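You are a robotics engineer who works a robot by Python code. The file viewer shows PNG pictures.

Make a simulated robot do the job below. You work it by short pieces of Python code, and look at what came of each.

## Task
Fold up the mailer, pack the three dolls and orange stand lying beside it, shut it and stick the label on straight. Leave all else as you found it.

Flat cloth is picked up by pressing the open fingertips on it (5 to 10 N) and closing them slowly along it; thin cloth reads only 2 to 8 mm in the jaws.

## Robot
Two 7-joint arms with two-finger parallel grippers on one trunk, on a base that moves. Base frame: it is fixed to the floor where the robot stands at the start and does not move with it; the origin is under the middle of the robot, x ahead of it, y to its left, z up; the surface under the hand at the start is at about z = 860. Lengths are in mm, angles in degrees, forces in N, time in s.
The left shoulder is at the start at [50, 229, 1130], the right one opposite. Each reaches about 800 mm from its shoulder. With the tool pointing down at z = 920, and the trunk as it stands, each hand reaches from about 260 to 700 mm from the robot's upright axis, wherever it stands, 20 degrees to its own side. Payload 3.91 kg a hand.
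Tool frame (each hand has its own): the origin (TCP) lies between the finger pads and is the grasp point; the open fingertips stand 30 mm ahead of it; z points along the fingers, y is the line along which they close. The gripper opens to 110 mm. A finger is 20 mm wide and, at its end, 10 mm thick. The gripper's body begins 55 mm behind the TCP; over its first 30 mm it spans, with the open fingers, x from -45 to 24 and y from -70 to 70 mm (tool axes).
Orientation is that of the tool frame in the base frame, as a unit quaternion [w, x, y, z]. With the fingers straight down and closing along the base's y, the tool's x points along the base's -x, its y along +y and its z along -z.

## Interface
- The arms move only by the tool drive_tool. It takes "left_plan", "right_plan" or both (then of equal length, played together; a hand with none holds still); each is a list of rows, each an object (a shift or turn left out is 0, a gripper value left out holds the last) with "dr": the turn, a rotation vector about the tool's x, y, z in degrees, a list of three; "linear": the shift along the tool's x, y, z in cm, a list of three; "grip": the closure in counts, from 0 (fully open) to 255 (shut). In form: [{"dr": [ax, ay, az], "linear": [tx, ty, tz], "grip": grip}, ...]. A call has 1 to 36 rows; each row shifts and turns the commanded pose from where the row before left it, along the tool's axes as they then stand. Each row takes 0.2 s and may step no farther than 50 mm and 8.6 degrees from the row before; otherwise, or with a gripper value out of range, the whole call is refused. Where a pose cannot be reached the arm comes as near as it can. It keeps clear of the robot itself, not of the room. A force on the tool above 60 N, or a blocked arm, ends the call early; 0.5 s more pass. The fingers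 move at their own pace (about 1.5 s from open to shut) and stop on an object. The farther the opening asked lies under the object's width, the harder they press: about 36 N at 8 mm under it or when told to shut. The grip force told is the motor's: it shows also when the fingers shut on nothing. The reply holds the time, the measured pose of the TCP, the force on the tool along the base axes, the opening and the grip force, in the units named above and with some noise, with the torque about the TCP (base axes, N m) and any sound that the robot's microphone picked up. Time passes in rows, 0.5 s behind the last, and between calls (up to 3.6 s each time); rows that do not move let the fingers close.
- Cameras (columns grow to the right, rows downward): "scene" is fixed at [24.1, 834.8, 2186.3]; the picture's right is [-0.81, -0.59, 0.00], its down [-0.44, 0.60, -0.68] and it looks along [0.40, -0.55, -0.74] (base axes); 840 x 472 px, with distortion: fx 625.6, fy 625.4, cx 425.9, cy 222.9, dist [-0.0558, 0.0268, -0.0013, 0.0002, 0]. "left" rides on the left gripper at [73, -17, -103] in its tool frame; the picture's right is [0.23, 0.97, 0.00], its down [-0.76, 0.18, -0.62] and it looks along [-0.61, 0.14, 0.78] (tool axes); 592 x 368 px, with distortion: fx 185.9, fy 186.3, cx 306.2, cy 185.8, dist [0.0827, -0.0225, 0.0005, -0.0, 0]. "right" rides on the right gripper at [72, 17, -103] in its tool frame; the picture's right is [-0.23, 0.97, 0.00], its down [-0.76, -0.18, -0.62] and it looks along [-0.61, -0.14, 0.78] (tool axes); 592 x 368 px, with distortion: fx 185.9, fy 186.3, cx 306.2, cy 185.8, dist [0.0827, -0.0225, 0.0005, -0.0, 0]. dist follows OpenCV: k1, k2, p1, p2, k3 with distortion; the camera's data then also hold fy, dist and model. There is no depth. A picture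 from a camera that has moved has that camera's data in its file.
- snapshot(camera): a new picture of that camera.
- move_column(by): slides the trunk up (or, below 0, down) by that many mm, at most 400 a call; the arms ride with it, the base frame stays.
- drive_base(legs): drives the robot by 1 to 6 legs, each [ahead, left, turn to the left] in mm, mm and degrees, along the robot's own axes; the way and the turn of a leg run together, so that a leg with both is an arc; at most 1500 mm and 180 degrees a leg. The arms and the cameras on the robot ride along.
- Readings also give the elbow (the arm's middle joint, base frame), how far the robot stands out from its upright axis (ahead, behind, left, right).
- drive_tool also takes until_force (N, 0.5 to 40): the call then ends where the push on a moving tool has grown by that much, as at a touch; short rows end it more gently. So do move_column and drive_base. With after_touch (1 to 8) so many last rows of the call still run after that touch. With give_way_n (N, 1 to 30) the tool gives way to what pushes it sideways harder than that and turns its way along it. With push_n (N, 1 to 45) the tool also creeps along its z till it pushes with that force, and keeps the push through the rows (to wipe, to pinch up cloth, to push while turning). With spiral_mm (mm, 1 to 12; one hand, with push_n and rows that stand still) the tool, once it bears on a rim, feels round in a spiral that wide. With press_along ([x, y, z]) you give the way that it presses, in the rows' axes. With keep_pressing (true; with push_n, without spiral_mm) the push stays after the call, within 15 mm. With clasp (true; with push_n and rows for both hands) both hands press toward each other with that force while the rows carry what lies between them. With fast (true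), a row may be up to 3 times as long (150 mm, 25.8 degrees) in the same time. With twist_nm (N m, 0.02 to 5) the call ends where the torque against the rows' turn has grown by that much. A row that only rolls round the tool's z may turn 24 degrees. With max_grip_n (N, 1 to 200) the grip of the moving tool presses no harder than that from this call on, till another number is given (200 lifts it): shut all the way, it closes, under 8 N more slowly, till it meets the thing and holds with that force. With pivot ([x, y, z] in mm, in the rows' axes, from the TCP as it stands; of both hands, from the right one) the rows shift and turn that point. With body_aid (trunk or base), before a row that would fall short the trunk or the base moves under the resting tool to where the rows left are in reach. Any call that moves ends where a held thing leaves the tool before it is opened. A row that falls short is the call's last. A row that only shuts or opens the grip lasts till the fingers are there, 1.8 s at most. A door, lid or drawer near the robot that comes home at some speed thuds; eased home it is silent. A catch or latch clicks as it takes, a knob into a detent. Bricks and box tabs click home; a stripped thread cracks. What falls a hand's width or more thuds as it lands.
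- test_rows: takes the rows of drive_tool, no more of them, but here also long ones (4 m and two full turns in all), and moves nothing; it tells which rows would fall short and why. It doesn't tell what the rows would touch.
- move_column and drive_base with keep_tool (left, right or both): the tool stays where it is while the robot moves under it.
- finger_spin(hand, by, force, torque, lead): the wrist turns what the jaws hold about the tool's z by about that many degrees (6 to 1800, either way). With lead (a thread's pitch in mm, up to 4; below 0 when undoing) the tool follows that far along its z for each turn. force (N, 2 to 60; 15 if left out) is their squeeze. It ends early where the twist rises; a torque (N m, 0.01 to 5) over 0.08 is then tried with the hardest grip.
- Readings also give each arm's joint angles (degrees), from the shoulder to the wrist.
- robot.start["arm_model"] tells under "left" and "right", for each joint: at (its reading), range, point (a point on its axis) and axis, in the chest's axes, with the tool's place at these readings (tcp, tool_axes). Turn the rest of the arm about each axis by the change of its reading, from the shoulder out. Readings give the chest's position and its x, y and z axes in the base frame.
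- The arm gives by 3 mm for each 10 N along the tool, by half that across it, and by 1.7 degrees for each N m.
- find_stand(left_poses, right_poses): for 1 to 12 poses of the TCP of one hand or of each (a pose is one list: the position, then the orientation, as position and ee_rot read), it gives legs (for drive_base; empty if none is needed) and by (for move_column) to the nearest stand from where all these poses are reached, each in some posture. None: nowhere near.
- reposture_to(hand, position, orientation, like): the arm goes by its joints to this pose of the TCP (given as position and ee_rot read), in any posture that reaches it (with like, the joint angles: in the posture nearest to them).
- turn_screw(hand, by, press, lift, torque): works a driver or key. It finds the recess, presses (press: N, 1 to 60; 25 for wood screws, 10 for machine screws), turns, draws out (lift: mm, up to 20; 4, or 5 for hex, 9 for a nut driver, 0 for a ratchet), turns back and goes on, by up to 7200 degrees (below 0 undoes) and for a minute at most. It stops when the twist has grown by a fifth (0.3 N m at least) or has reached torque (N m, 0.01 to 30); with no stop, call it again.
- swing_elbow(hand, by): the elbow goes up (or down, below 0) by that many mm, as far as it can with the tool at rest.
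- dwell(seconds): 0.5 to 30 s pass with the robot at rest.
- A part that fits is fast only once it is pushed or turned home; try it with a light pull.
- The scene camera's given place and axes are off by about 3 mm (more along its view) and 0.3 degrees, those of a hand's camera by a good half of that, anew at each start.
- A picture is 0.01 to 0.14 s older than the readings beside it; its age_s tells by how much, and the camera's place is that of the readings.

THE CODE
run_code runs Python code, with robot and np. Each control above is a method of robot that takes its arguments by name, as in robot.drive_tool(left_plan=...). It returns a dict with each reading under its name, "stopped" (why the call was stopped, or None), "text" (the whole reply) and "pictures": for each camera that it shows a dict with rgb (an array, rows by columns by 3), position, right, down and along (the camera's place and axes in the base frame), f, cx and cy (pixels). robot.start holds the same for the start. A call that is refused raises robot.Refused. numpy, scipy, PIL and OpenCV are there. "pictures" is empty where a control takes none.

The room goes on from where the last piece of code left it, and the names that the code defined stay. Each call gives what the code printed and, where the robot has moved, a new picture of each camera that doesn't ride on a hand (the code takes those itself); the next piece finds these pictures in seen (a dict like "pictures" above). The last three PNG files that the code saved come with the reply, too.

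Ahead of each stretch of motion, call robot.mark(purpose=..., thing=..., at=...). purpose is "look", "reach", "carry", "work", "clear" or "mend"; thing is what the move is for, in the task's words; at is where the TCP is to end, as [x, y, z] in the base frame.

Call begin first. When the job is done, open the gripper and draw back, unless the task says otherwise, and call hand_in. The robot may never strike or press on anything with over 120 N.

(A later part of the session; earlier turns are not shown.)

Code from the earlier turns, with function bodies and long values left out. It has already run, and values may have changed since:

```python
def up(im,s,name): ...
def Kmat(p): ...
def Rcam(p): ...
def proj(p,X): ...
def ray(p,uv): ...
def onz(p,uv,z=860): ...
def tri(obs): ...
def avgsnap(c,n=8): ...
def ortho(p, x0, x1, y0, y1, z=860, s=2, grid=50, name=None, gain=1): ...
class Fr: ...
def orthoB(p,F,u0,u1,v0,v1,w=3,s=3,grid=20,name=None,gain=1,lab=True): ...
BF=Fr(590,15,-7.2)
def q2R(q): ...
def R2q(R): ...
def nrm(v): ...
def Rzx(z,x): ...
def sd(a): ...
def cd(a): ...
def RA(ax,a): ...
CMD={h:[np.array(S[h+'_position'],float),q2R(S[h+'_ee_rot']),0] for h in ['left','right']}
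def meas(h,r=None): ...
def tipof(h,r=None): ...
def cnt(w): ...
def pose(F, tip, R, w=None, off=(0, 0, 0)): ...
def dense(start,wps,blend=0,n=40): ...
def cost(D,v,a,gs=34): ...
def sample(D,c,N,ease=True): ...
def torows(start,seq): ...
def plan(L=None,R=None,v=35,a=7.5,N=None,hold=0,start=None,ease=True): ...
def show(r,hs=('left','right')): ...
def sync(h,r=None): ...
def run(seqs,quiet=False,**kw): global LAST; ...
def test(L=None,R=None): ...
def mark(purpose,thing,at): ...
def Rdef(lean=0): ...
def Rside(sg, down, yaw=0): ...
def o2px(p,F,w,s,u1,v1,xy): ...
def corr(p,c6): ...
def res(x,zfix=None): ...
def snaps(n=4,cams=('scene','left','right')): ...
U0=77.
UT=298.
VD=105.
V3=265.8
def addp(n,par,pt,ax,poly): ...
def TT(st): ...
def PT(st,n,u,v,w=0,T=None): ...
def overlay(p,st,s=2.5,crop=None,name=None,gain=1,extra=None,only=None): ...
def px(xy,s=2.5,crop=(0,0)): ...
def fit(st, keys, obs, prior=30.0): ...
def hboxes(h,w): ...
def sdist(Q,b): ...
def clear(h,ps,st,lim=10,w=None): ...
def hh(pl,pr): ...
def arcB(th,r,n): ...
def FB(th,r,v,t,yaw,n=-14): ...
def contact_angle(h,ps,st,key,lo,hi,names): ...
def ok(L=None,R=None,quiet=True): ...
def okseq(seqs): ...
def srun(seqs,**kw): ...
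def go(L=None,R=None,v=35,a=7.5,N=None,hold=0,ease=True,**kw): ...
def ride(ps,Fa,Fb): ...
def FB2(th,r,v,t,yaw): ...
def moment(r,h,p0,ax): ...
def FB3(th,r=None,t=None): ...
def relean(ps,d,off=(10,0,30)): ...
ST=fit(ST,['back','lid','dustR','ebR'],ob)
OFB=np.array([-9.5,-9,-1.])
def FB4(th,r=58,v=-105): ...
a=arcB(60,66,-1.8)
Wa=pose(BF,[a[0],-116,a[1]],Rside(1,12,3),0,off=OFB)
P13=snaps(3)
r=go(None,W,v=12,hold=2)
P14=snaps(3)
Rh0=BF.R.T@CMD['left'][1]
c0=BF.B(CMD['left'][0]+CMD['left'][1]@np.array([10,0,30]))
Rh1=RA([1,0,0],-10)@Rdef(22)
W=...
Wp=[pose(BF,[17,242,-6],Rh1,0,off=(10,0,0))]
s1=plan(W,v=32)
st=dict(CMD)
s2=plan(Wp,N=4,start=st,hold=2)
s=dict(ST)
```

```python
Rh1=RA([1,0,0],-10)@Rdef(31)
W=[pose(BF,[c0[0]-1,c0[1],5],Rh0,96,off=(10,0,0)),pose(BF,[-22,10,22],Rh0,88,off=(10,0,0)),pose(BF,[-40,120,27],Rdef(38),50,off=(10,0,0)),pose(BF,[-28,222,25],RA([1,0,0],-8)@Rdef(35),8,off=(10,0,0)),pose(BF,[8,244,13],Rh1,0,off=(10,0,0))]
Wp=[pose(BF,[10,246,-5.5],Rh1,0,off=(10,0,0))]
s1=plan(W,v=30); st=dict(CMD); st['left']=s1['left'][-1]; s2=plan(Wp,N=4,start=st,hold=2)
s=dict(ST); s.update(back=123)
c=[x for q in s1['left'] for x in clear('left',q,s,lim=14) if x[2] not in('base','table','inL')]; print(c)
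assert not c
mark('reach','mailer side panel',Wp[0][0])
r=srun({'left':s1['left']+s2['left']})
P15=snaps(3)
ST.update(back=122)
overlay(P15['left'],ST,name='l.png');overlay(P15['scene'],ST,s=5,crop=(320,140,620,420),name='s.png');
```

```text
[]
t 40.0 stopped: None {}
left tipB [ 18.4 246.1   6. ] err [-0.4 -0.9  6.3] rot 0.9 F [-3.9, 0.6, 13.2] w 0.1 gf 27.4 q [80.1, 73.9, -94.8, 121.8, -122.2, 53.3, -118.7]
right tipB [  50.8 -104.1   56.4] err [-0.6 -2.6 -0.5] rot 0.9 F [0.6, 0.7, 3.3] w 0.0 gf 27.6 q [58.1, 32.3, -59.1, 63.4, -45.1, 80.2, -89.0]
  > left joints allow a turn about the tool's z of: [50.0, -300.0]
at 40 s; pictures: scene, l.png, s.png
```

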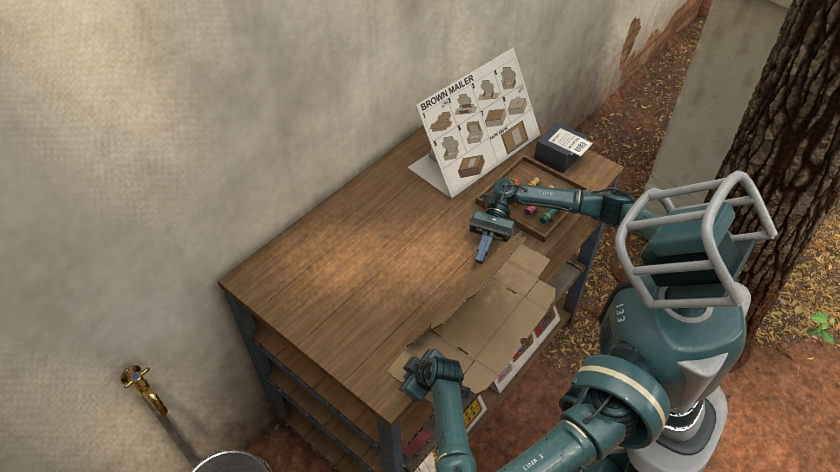

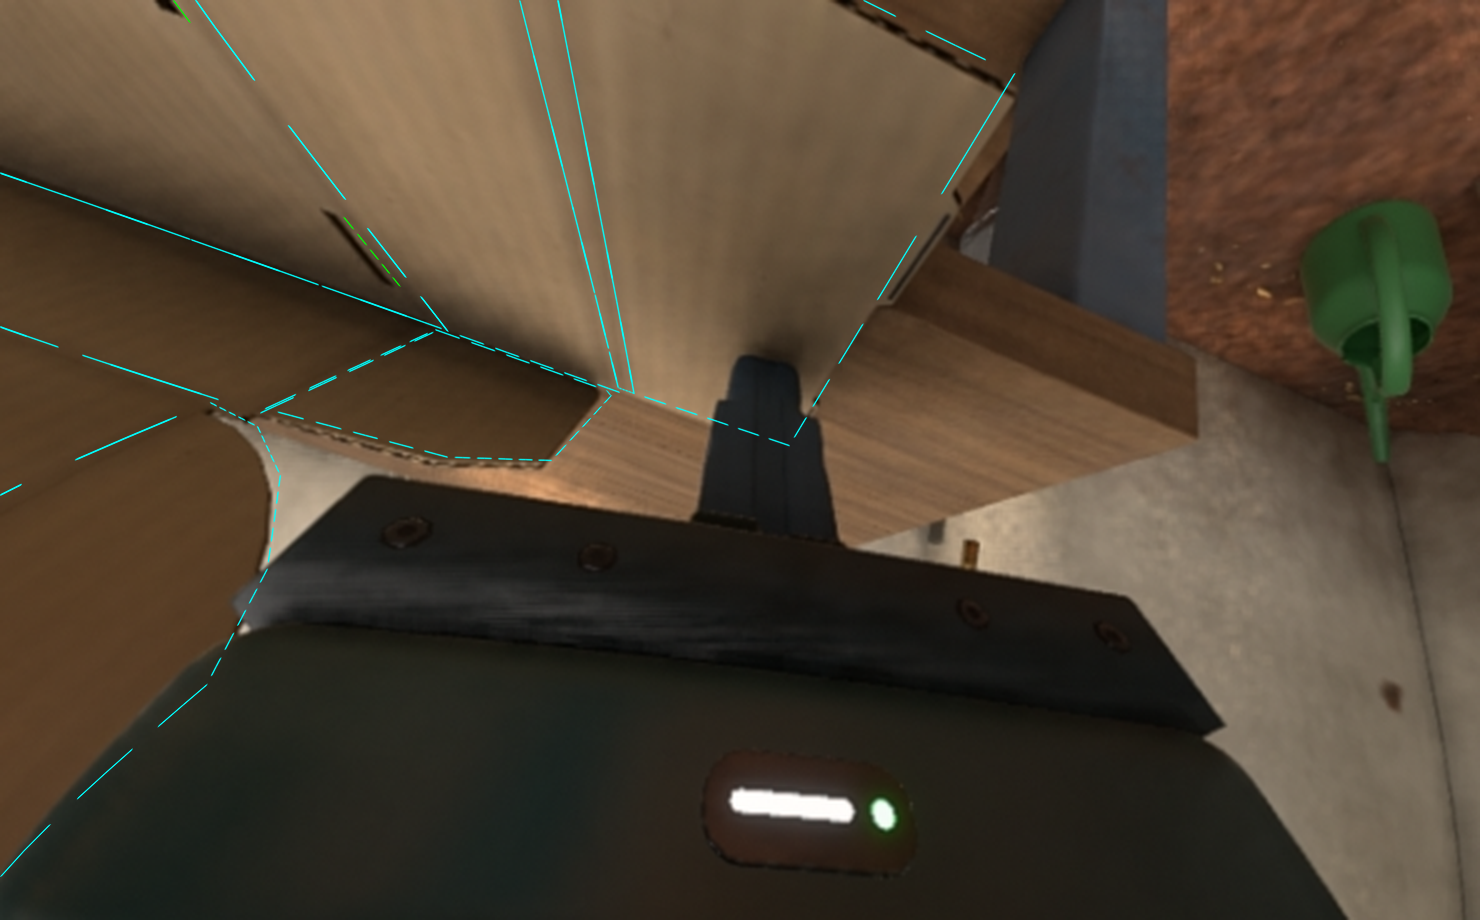

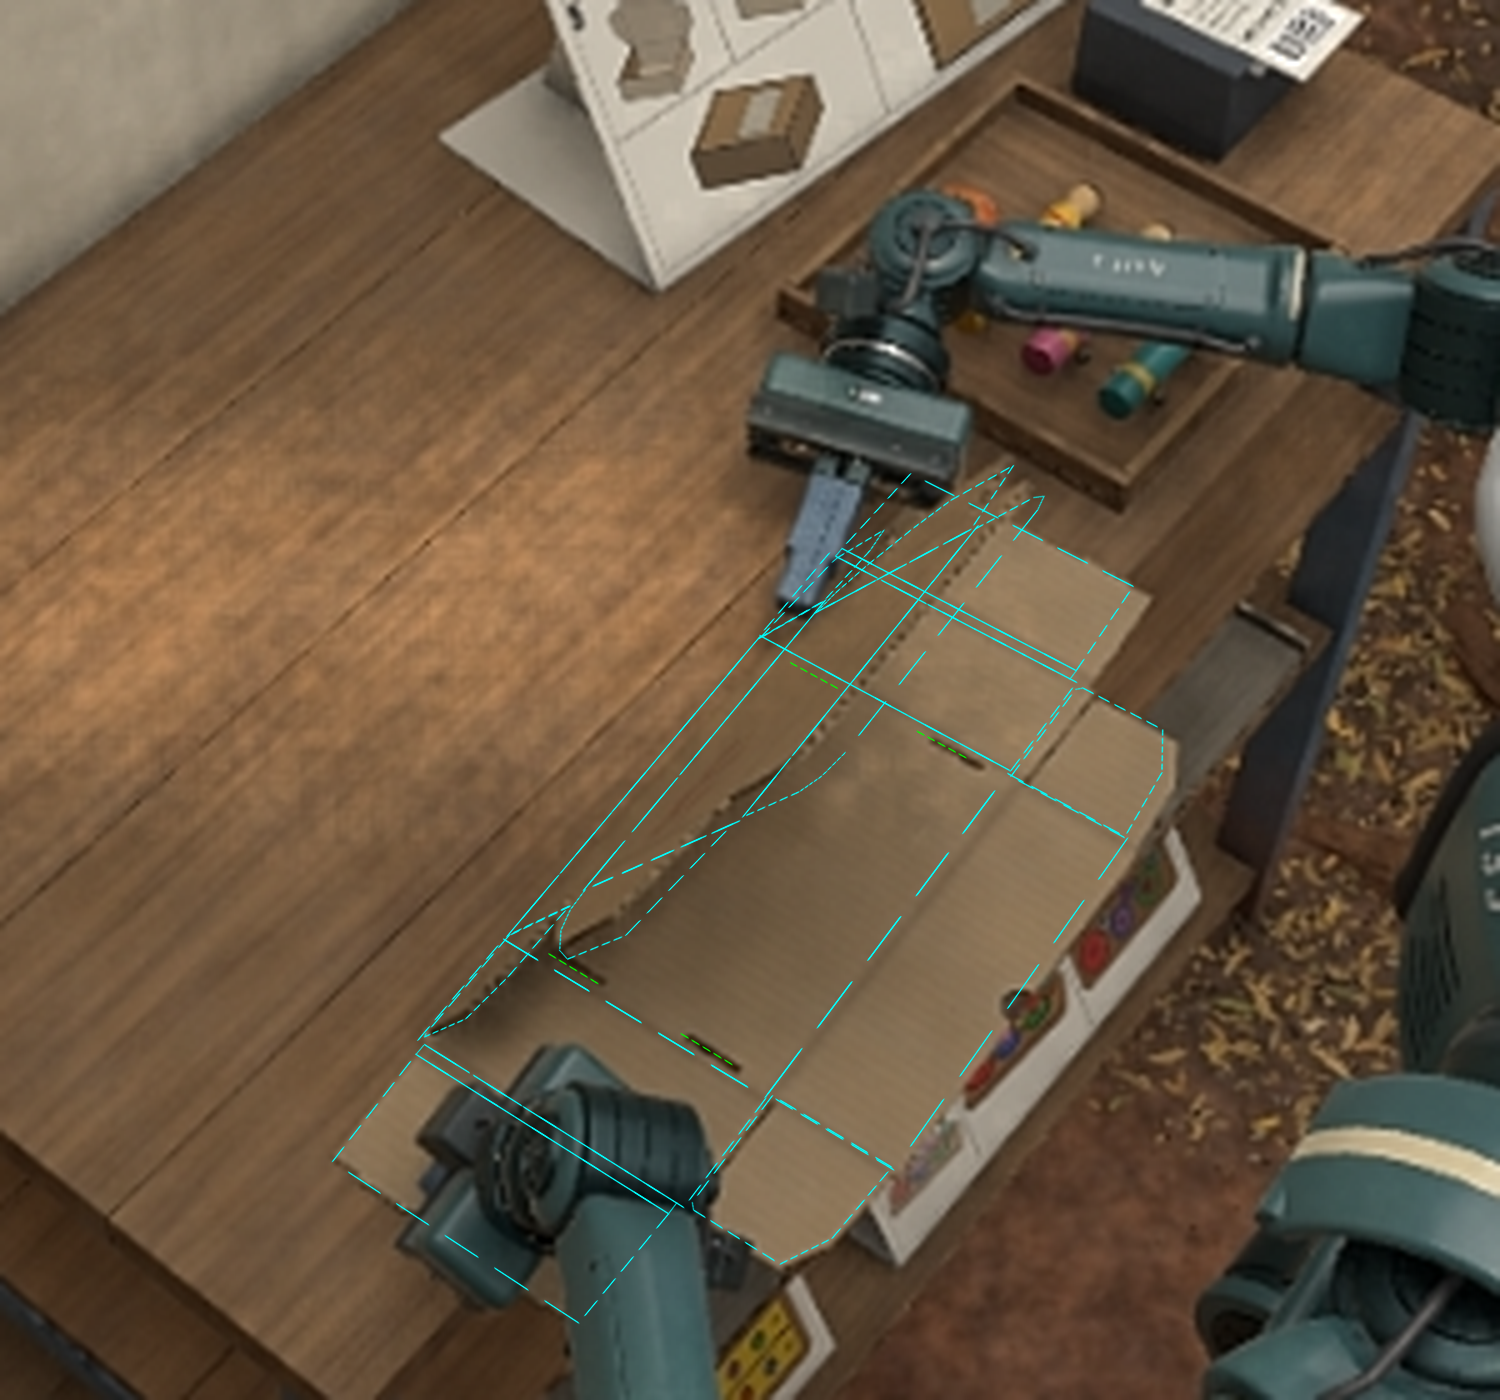

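```python
l,sc=P15['left'],P15['scene']; cs=(320,140)
ob=[(l,'base',24.6,112.2,px((330,211))),(l,'base',56.3,112.2,px((392,283))),(l,'inL',-70.8,V3,px((1015,92))),(sc,'base',-24.6,-112.2,px((933,739),5,cs)),(sc,'base',-56.3,-112.2,px((981,767),5,cs)),(sc,'base',-24.6,112.2,px((687,1038),5,cs)),(sc,'base',-56.3,112.2,px((738,1069),5,cs)),(sc,'inR',-70.8,-V3,px((1151,596),5,cs)),(sc,'efR',-129.8,-188,px((1179,742),5,cs)),(l,'ebL',129.8,188,px((548,462))),(l,'lid',149,VD,px((209,411)))]
ST=fit(ST,['x','y','a','back'],ob)
BF.set(ST['x'],ST['y'],ST['a'],862)
p,R=meas('right'); c=BF.B(p+R@(OFB+[0,0,30])); print(c,np.hypot(c[0]-U0,c[2]-1.8),np.degrees(np.arctan2(c[2]-1.8,c[0]-U0)))
p,R=CMD['right'][:2]; c=BF.B(p+R@(OFB+[0,0,30])); print(c,np.hypot(c[0]-U0,c[2]-1.8),np.degrees(np.arctan2(c[2]-1.8,c[0]-U0)))
vv=c[1]; rr_=np.hypot(c[0]-U0,c[2]-1.8)
W=[FB4(t,r=rr_+np.interp(t,[125,150],[0,.8]),v=vv) for t in (134,143,152)]
mark('work','mailer back wall',W[-1][0])
r=go(None,W,v=9,hold=2); print('M',moment(r,'right',BF.W([U0,0,1.8]),BF.R[:,1]))
P16=snaps(3)
ST.update(back=150,lid=2)
overlay(P16['left'],ST,name='l.png');overlay(P16['scene'],ST,s=5,crop=(320,140,620,420),name='s.png');
```

```text
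{'x': 454.9, 'y': 33.7, 'a': -0.8, 'back': 117.7} res [ 1.8 -0.8  0.5  0.  -0.2 -0.1 -0.6 -0.   0.2  0.3 -0.6 -0.4  0.   0.3  0.1  0.4 -0.4  0.1 -1.1  1.8 -0.5 -0.3]
[  51.28 -108.04   47.52] 52.45929771908986 119.36257106985472
[  51.59 -105.78   47.82] 52.572218446341154 118.90069624089764
t 41.3 stopped: None {}
left tipB [ 17.2 247.1   6. ] err [-0.3 -0.8  6.3] rot 0.9 F [-4.0, 1.2, 12.8] w 0.1 gf 27.8 q [80.1, 73.8, -94.8, 121.8, -122.3, 53.3, -118.7]
right tipB [  40.3 -100.2   41.6] err [ 1.8 -2.1  4.3] rot 1.7 F [4.7, -1.9, 12.8] w 0.0 gf 28.2 q [58.3, 36.0, -61.8, 72.4, -50.5, 75.4, -84.4]
  > right joints allow a turn about the tool's z of: [300.0, -90.0]
M 0.7464452753359504
at 43 s; pictures: scene, l.png, s.png
```

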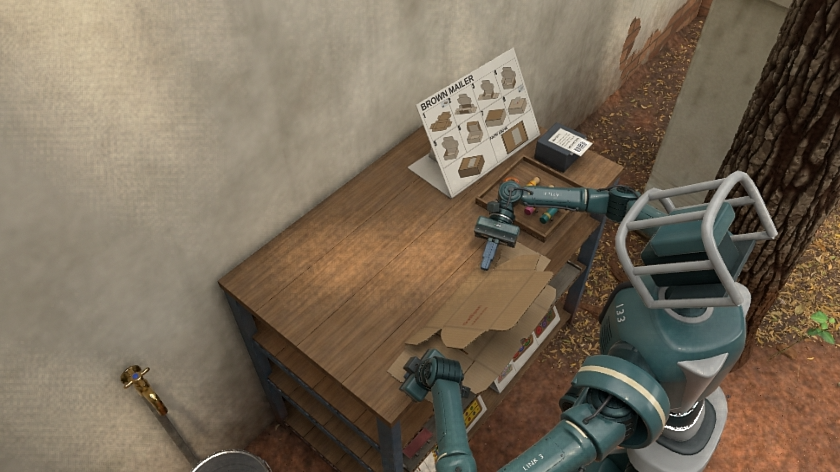

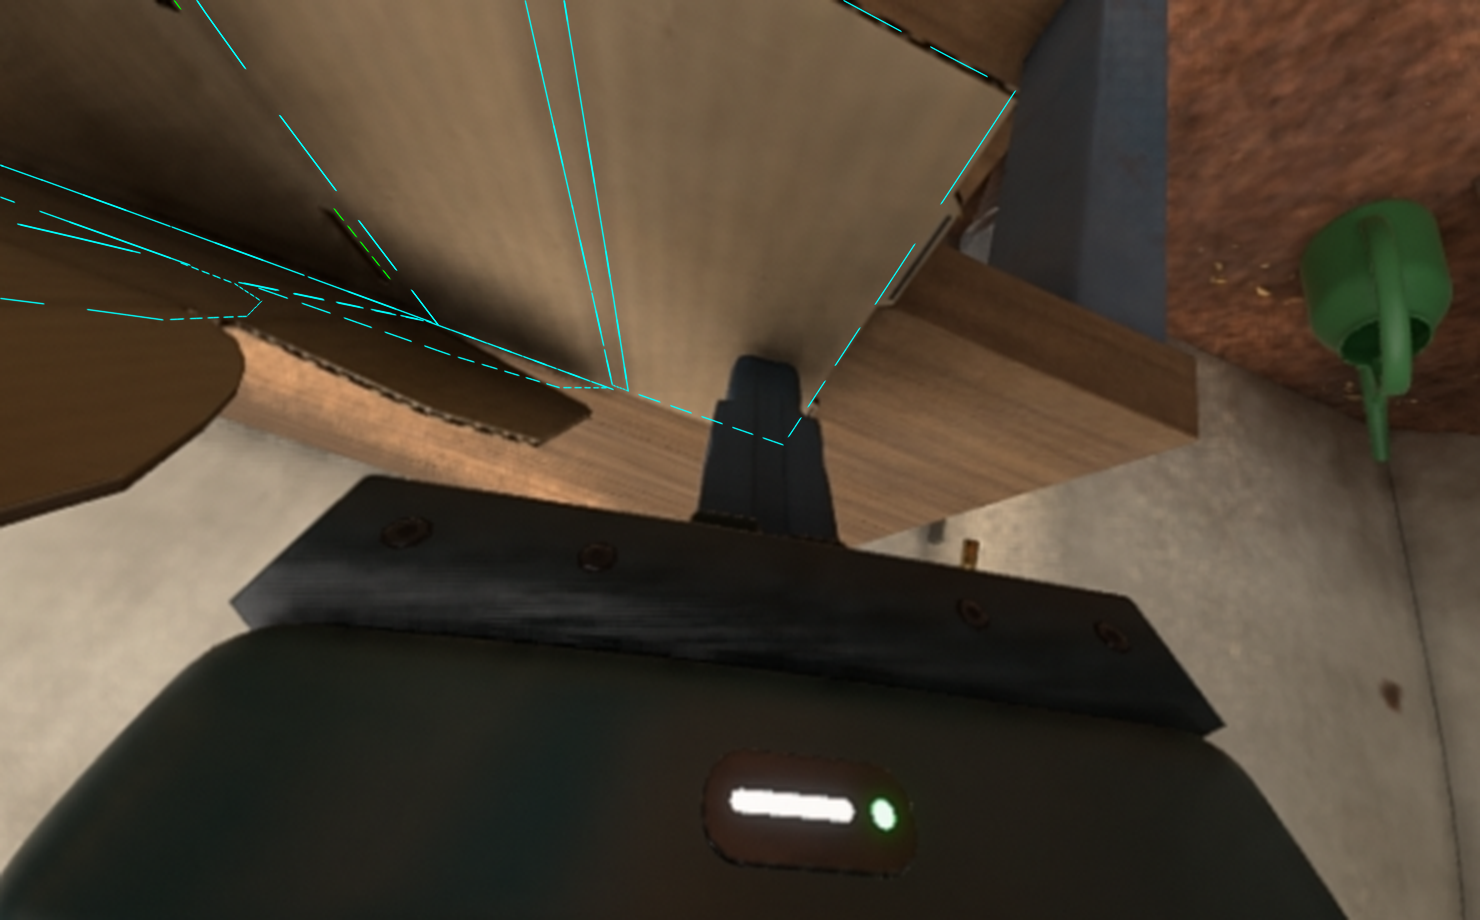

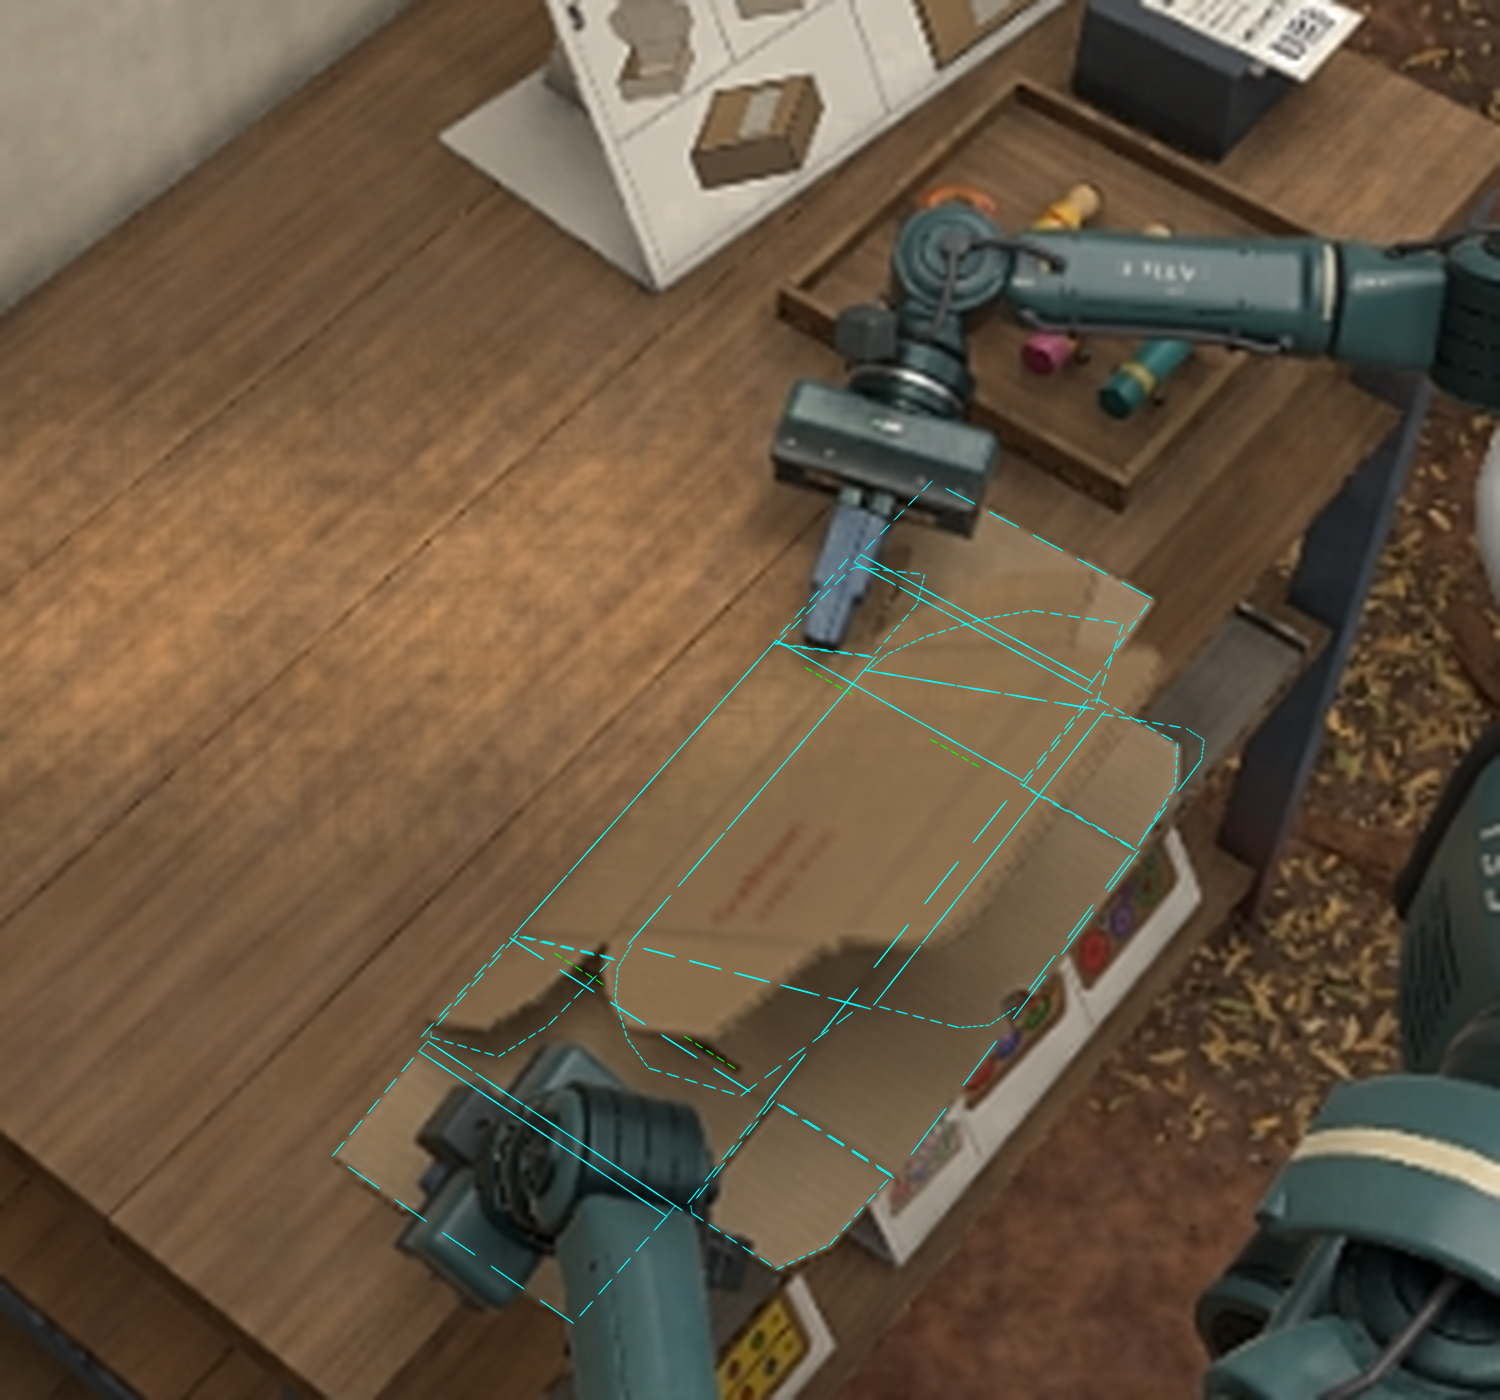

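```python
l,sc=P16['left'],P16['scene']; cs=(320,140)
ob=[(l,'base',24.6,112.2,px((330,208))),(l,'inL',-70.8,V3,px((1015,92))),(sc,'base',-56.3,112.2,px((738,1069),5,cs)),(sc,'inR',-70.8,-V3,px((1152,598),5,cs)),(l,'ebL',129.8,188,px((539,445))),(l,'ebL',81,187,px((591,411))),(l,'lid',149,VD,px((188,312))),(l,'dustL',213,170,px((128,489))),(sc,'dustL',269,170,px((717,1037),5,cs)),(sc,'lid',UT,VD,px((840,940),5,cs)),(sc,'ebL',129.8,188,px((482,1031),5,cs))]
ST=fit(ST,['x','y','a','back','lid','ebL','dustL'],ob)
overlay(l,ST,s=5,crop=(0,60,300,240),name='l.png',gain=2);overlay(P16['right'],ST,name='r.png');overlay(sc,None,s=10,crop=(440,220,570,320),name='s.png',gain=1.3);
```

```text
{'x': 454.4, 'y': 33.1, 'a': -0.8, 'back': 140.1, 'lid': 1.4, 'ebL': -9.1, 'dustL': -0.4} res [ 0.2 -0.7 -0.9 -1.6  0.3  0.2  0.3  0.1  0.2 -0.1  1.   0.1 -4.4 -0.2  5.  -0.  -1.7  0.3 -0.8  0.6 -0.6 -1.8]
at 43 s; pictures: l.png, r.png, s.png
```

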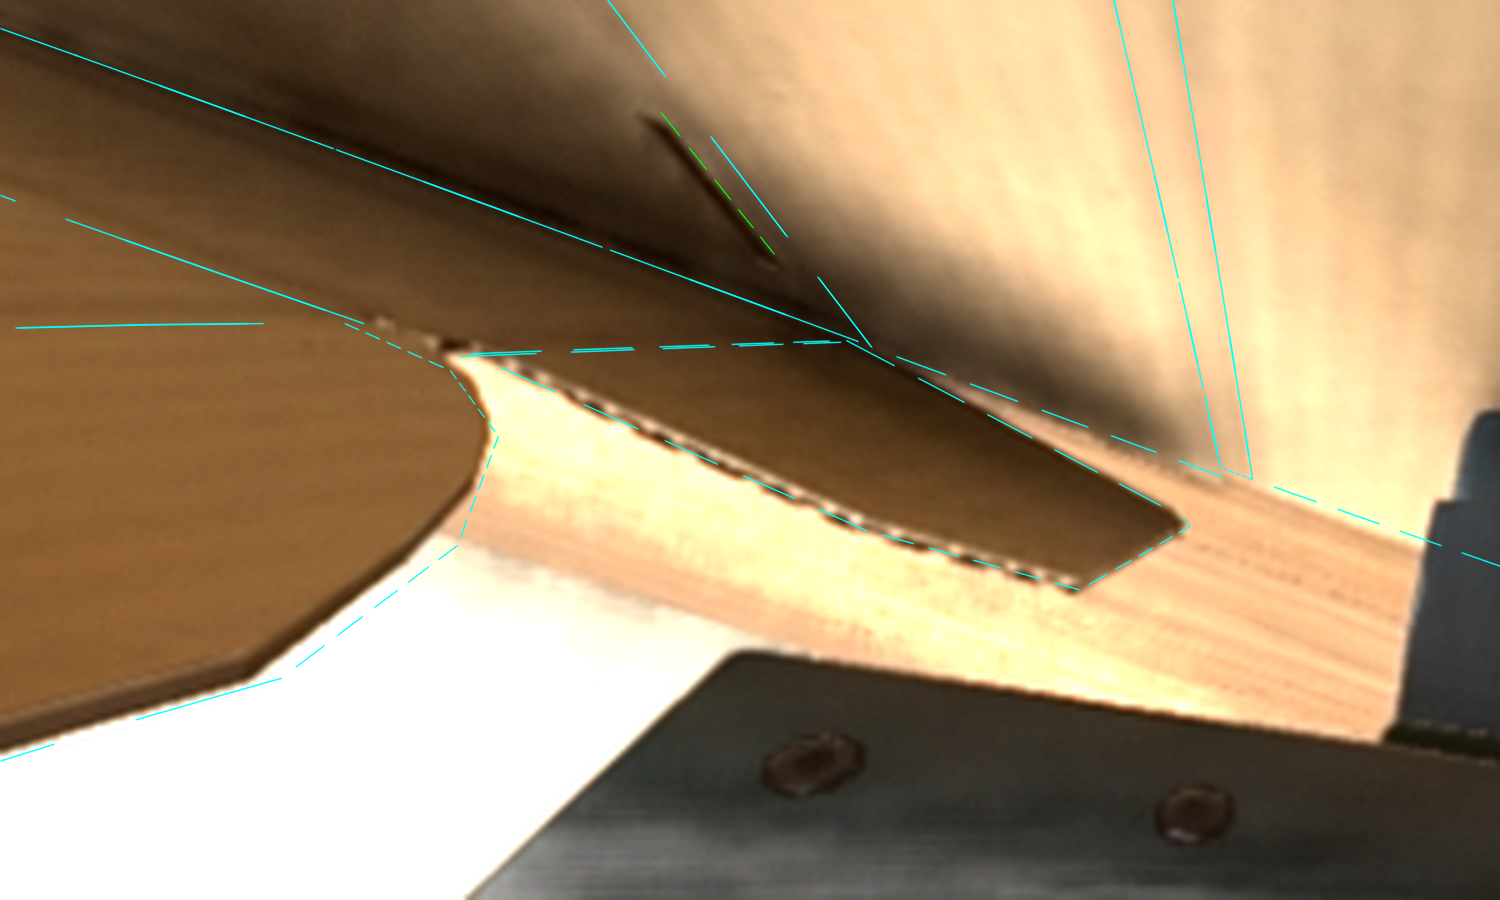

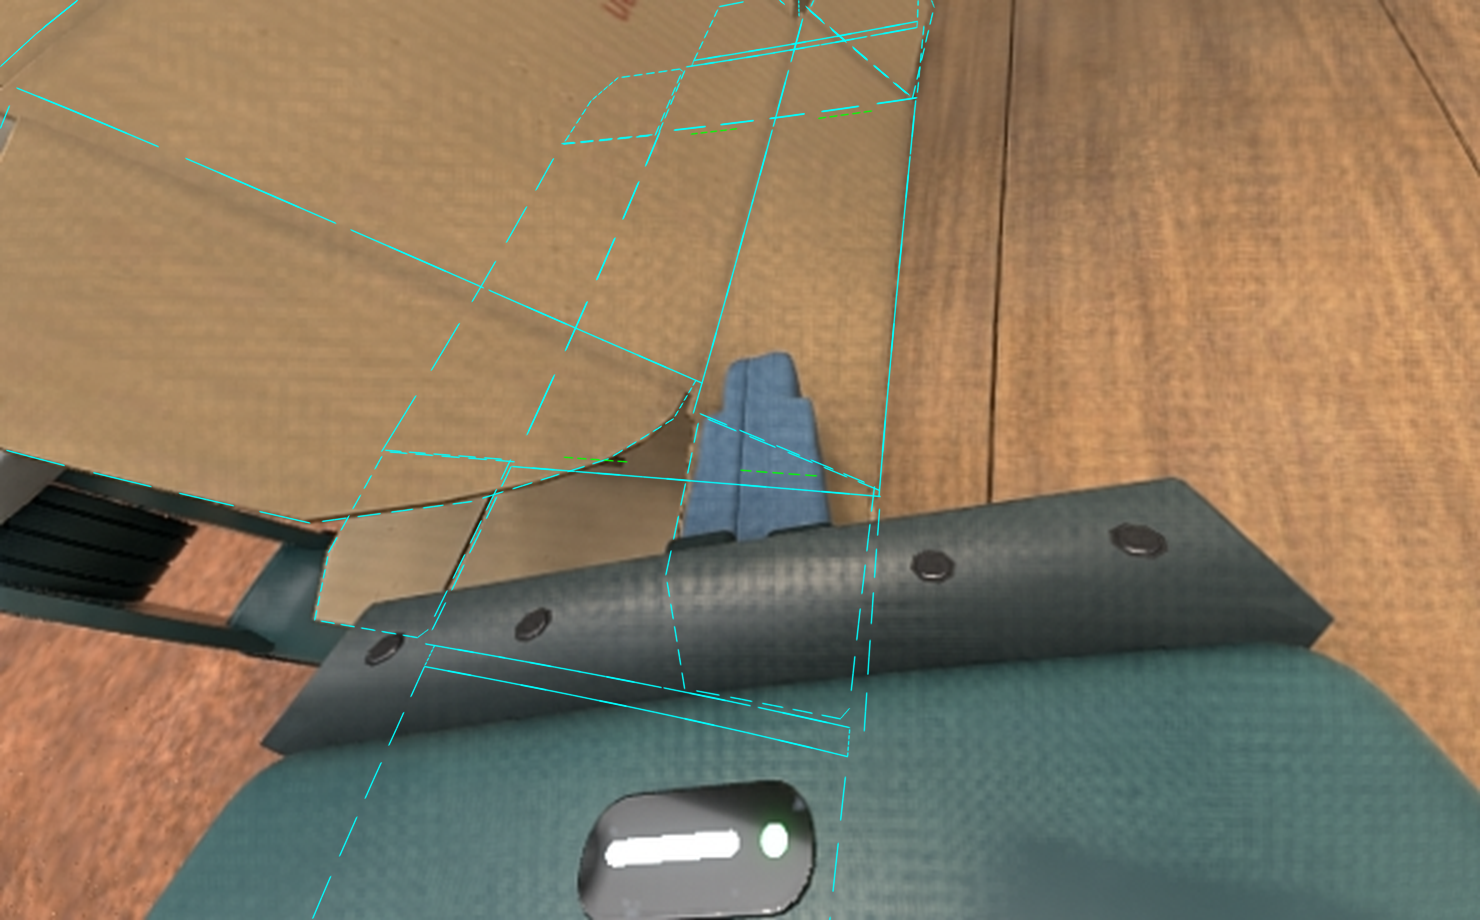

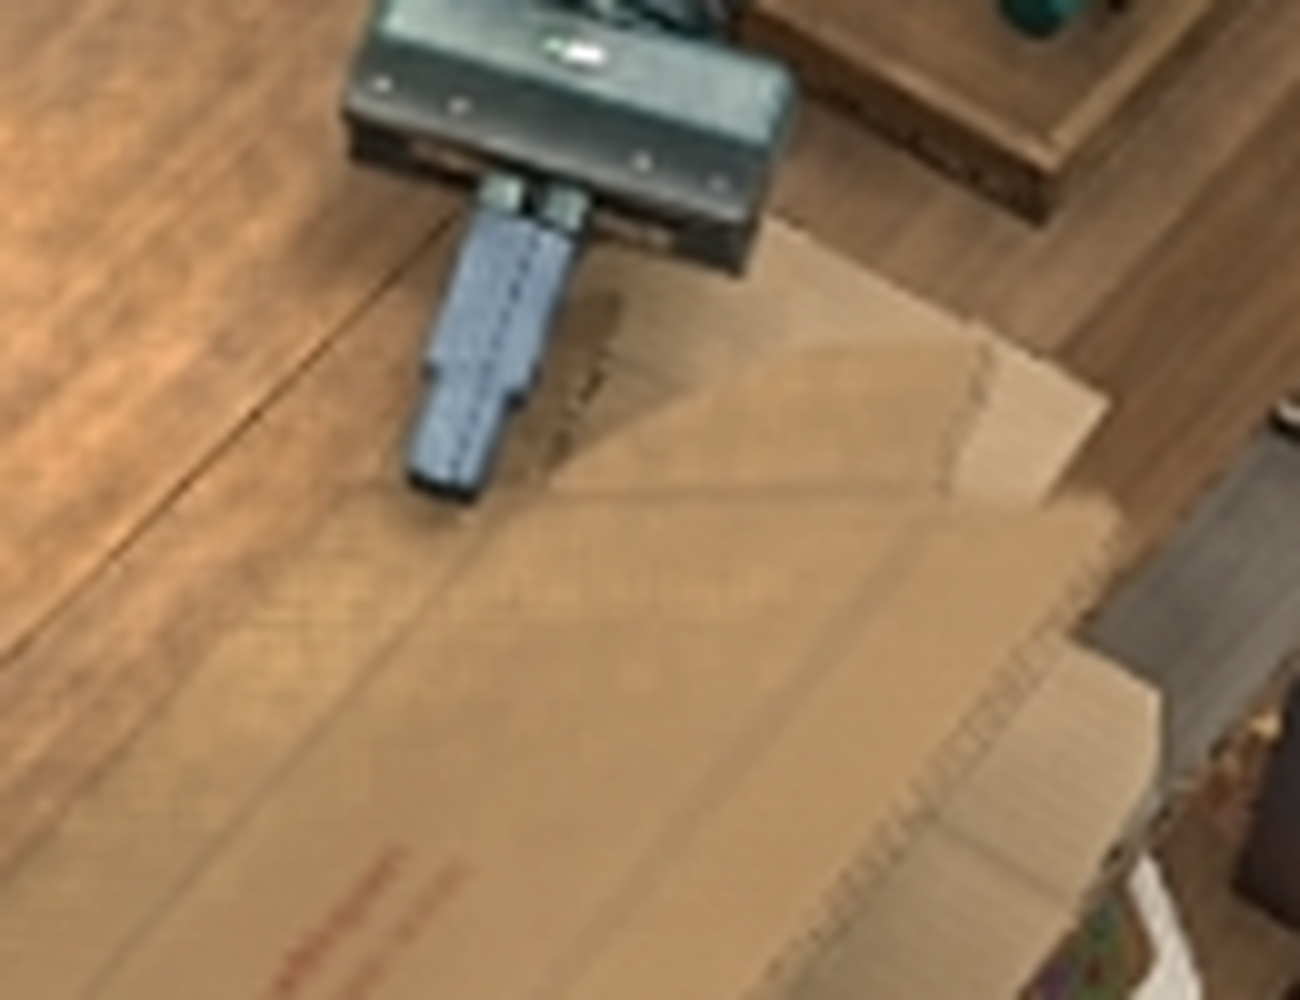

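```python
r=robot.dwell(seconds=4); LAST=r; show(r)
BF.set(ST['x'],ST['y'],ST['a'],862)
W=[FB4(t,r=rr_+d,v=vv-1) for t,d in ((140,1),(125,2.5),(110,4),(95,5),(80,6),(66,7))]
mark('clear','mailer back wall',W[-1][0])
r=go(None,W,v=12,hold=2); print('M',moment(r,'right',BF.W([U0,0,1.8]),BF.R[:,1]))
P17=snaps(3)
ST.update(back=78,lid=1,ebL=0,ebR=0,dustL=0,dustR=2)
overlay(P17['left'],ST,name='l.png');overlay(P17['right'],ST,name='r.png');overlay(P17['scene'],ST,s=5,crop=(320,140,620,420),name='s.png');
```

```text
t 46.8 stopped: None {}
left tipB [ 17.3 247.    6. ] err [-0.2 -0.9  6.3] rot 0.9 F [-3.9, 0.2, 12.7] w 0.1 gf 27.9 q [80.1, 73.8, -94.8, 121.8, -122.3, 53.3, -118.7]
right tipB [  37.9 -100.8   41. ] err [-0.4 -2.5  3.8] rot 1.3 F [2.2, -1.5, 8.1] w 0.0 gf 28.0 q [58.3, 36.0, -62.0, 72.4, -50.6, 75.6, -84.4]
t 49.5 stopped: None {}
left tipB [ 17.7 247.6   6. ] err [-0.  -0.9  6.3] rot 0.9 F [-4.2, 0.8, 12.6] w 0.1 gf 28.1 q [80.1, 73.8, -94.8, 121.8, -122.2, 53.3, -118.7]
right tipB [ 111.8 -103.4   63.6] err [ 0.1 -0.5 -1.3] rot 0.8 F [0.0, 0.2, -0.3] w 0.0 gf 28.1 q [58.3, 28.7, -55.6, 54.4, -43.3, 76.6, -90.2]
  > right joints allow a turn about the tool's z of: [290.0, -90.0]
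M 0.020817461292632174
at 50 s; pictures: scene, l.png, r.png, s.png
```

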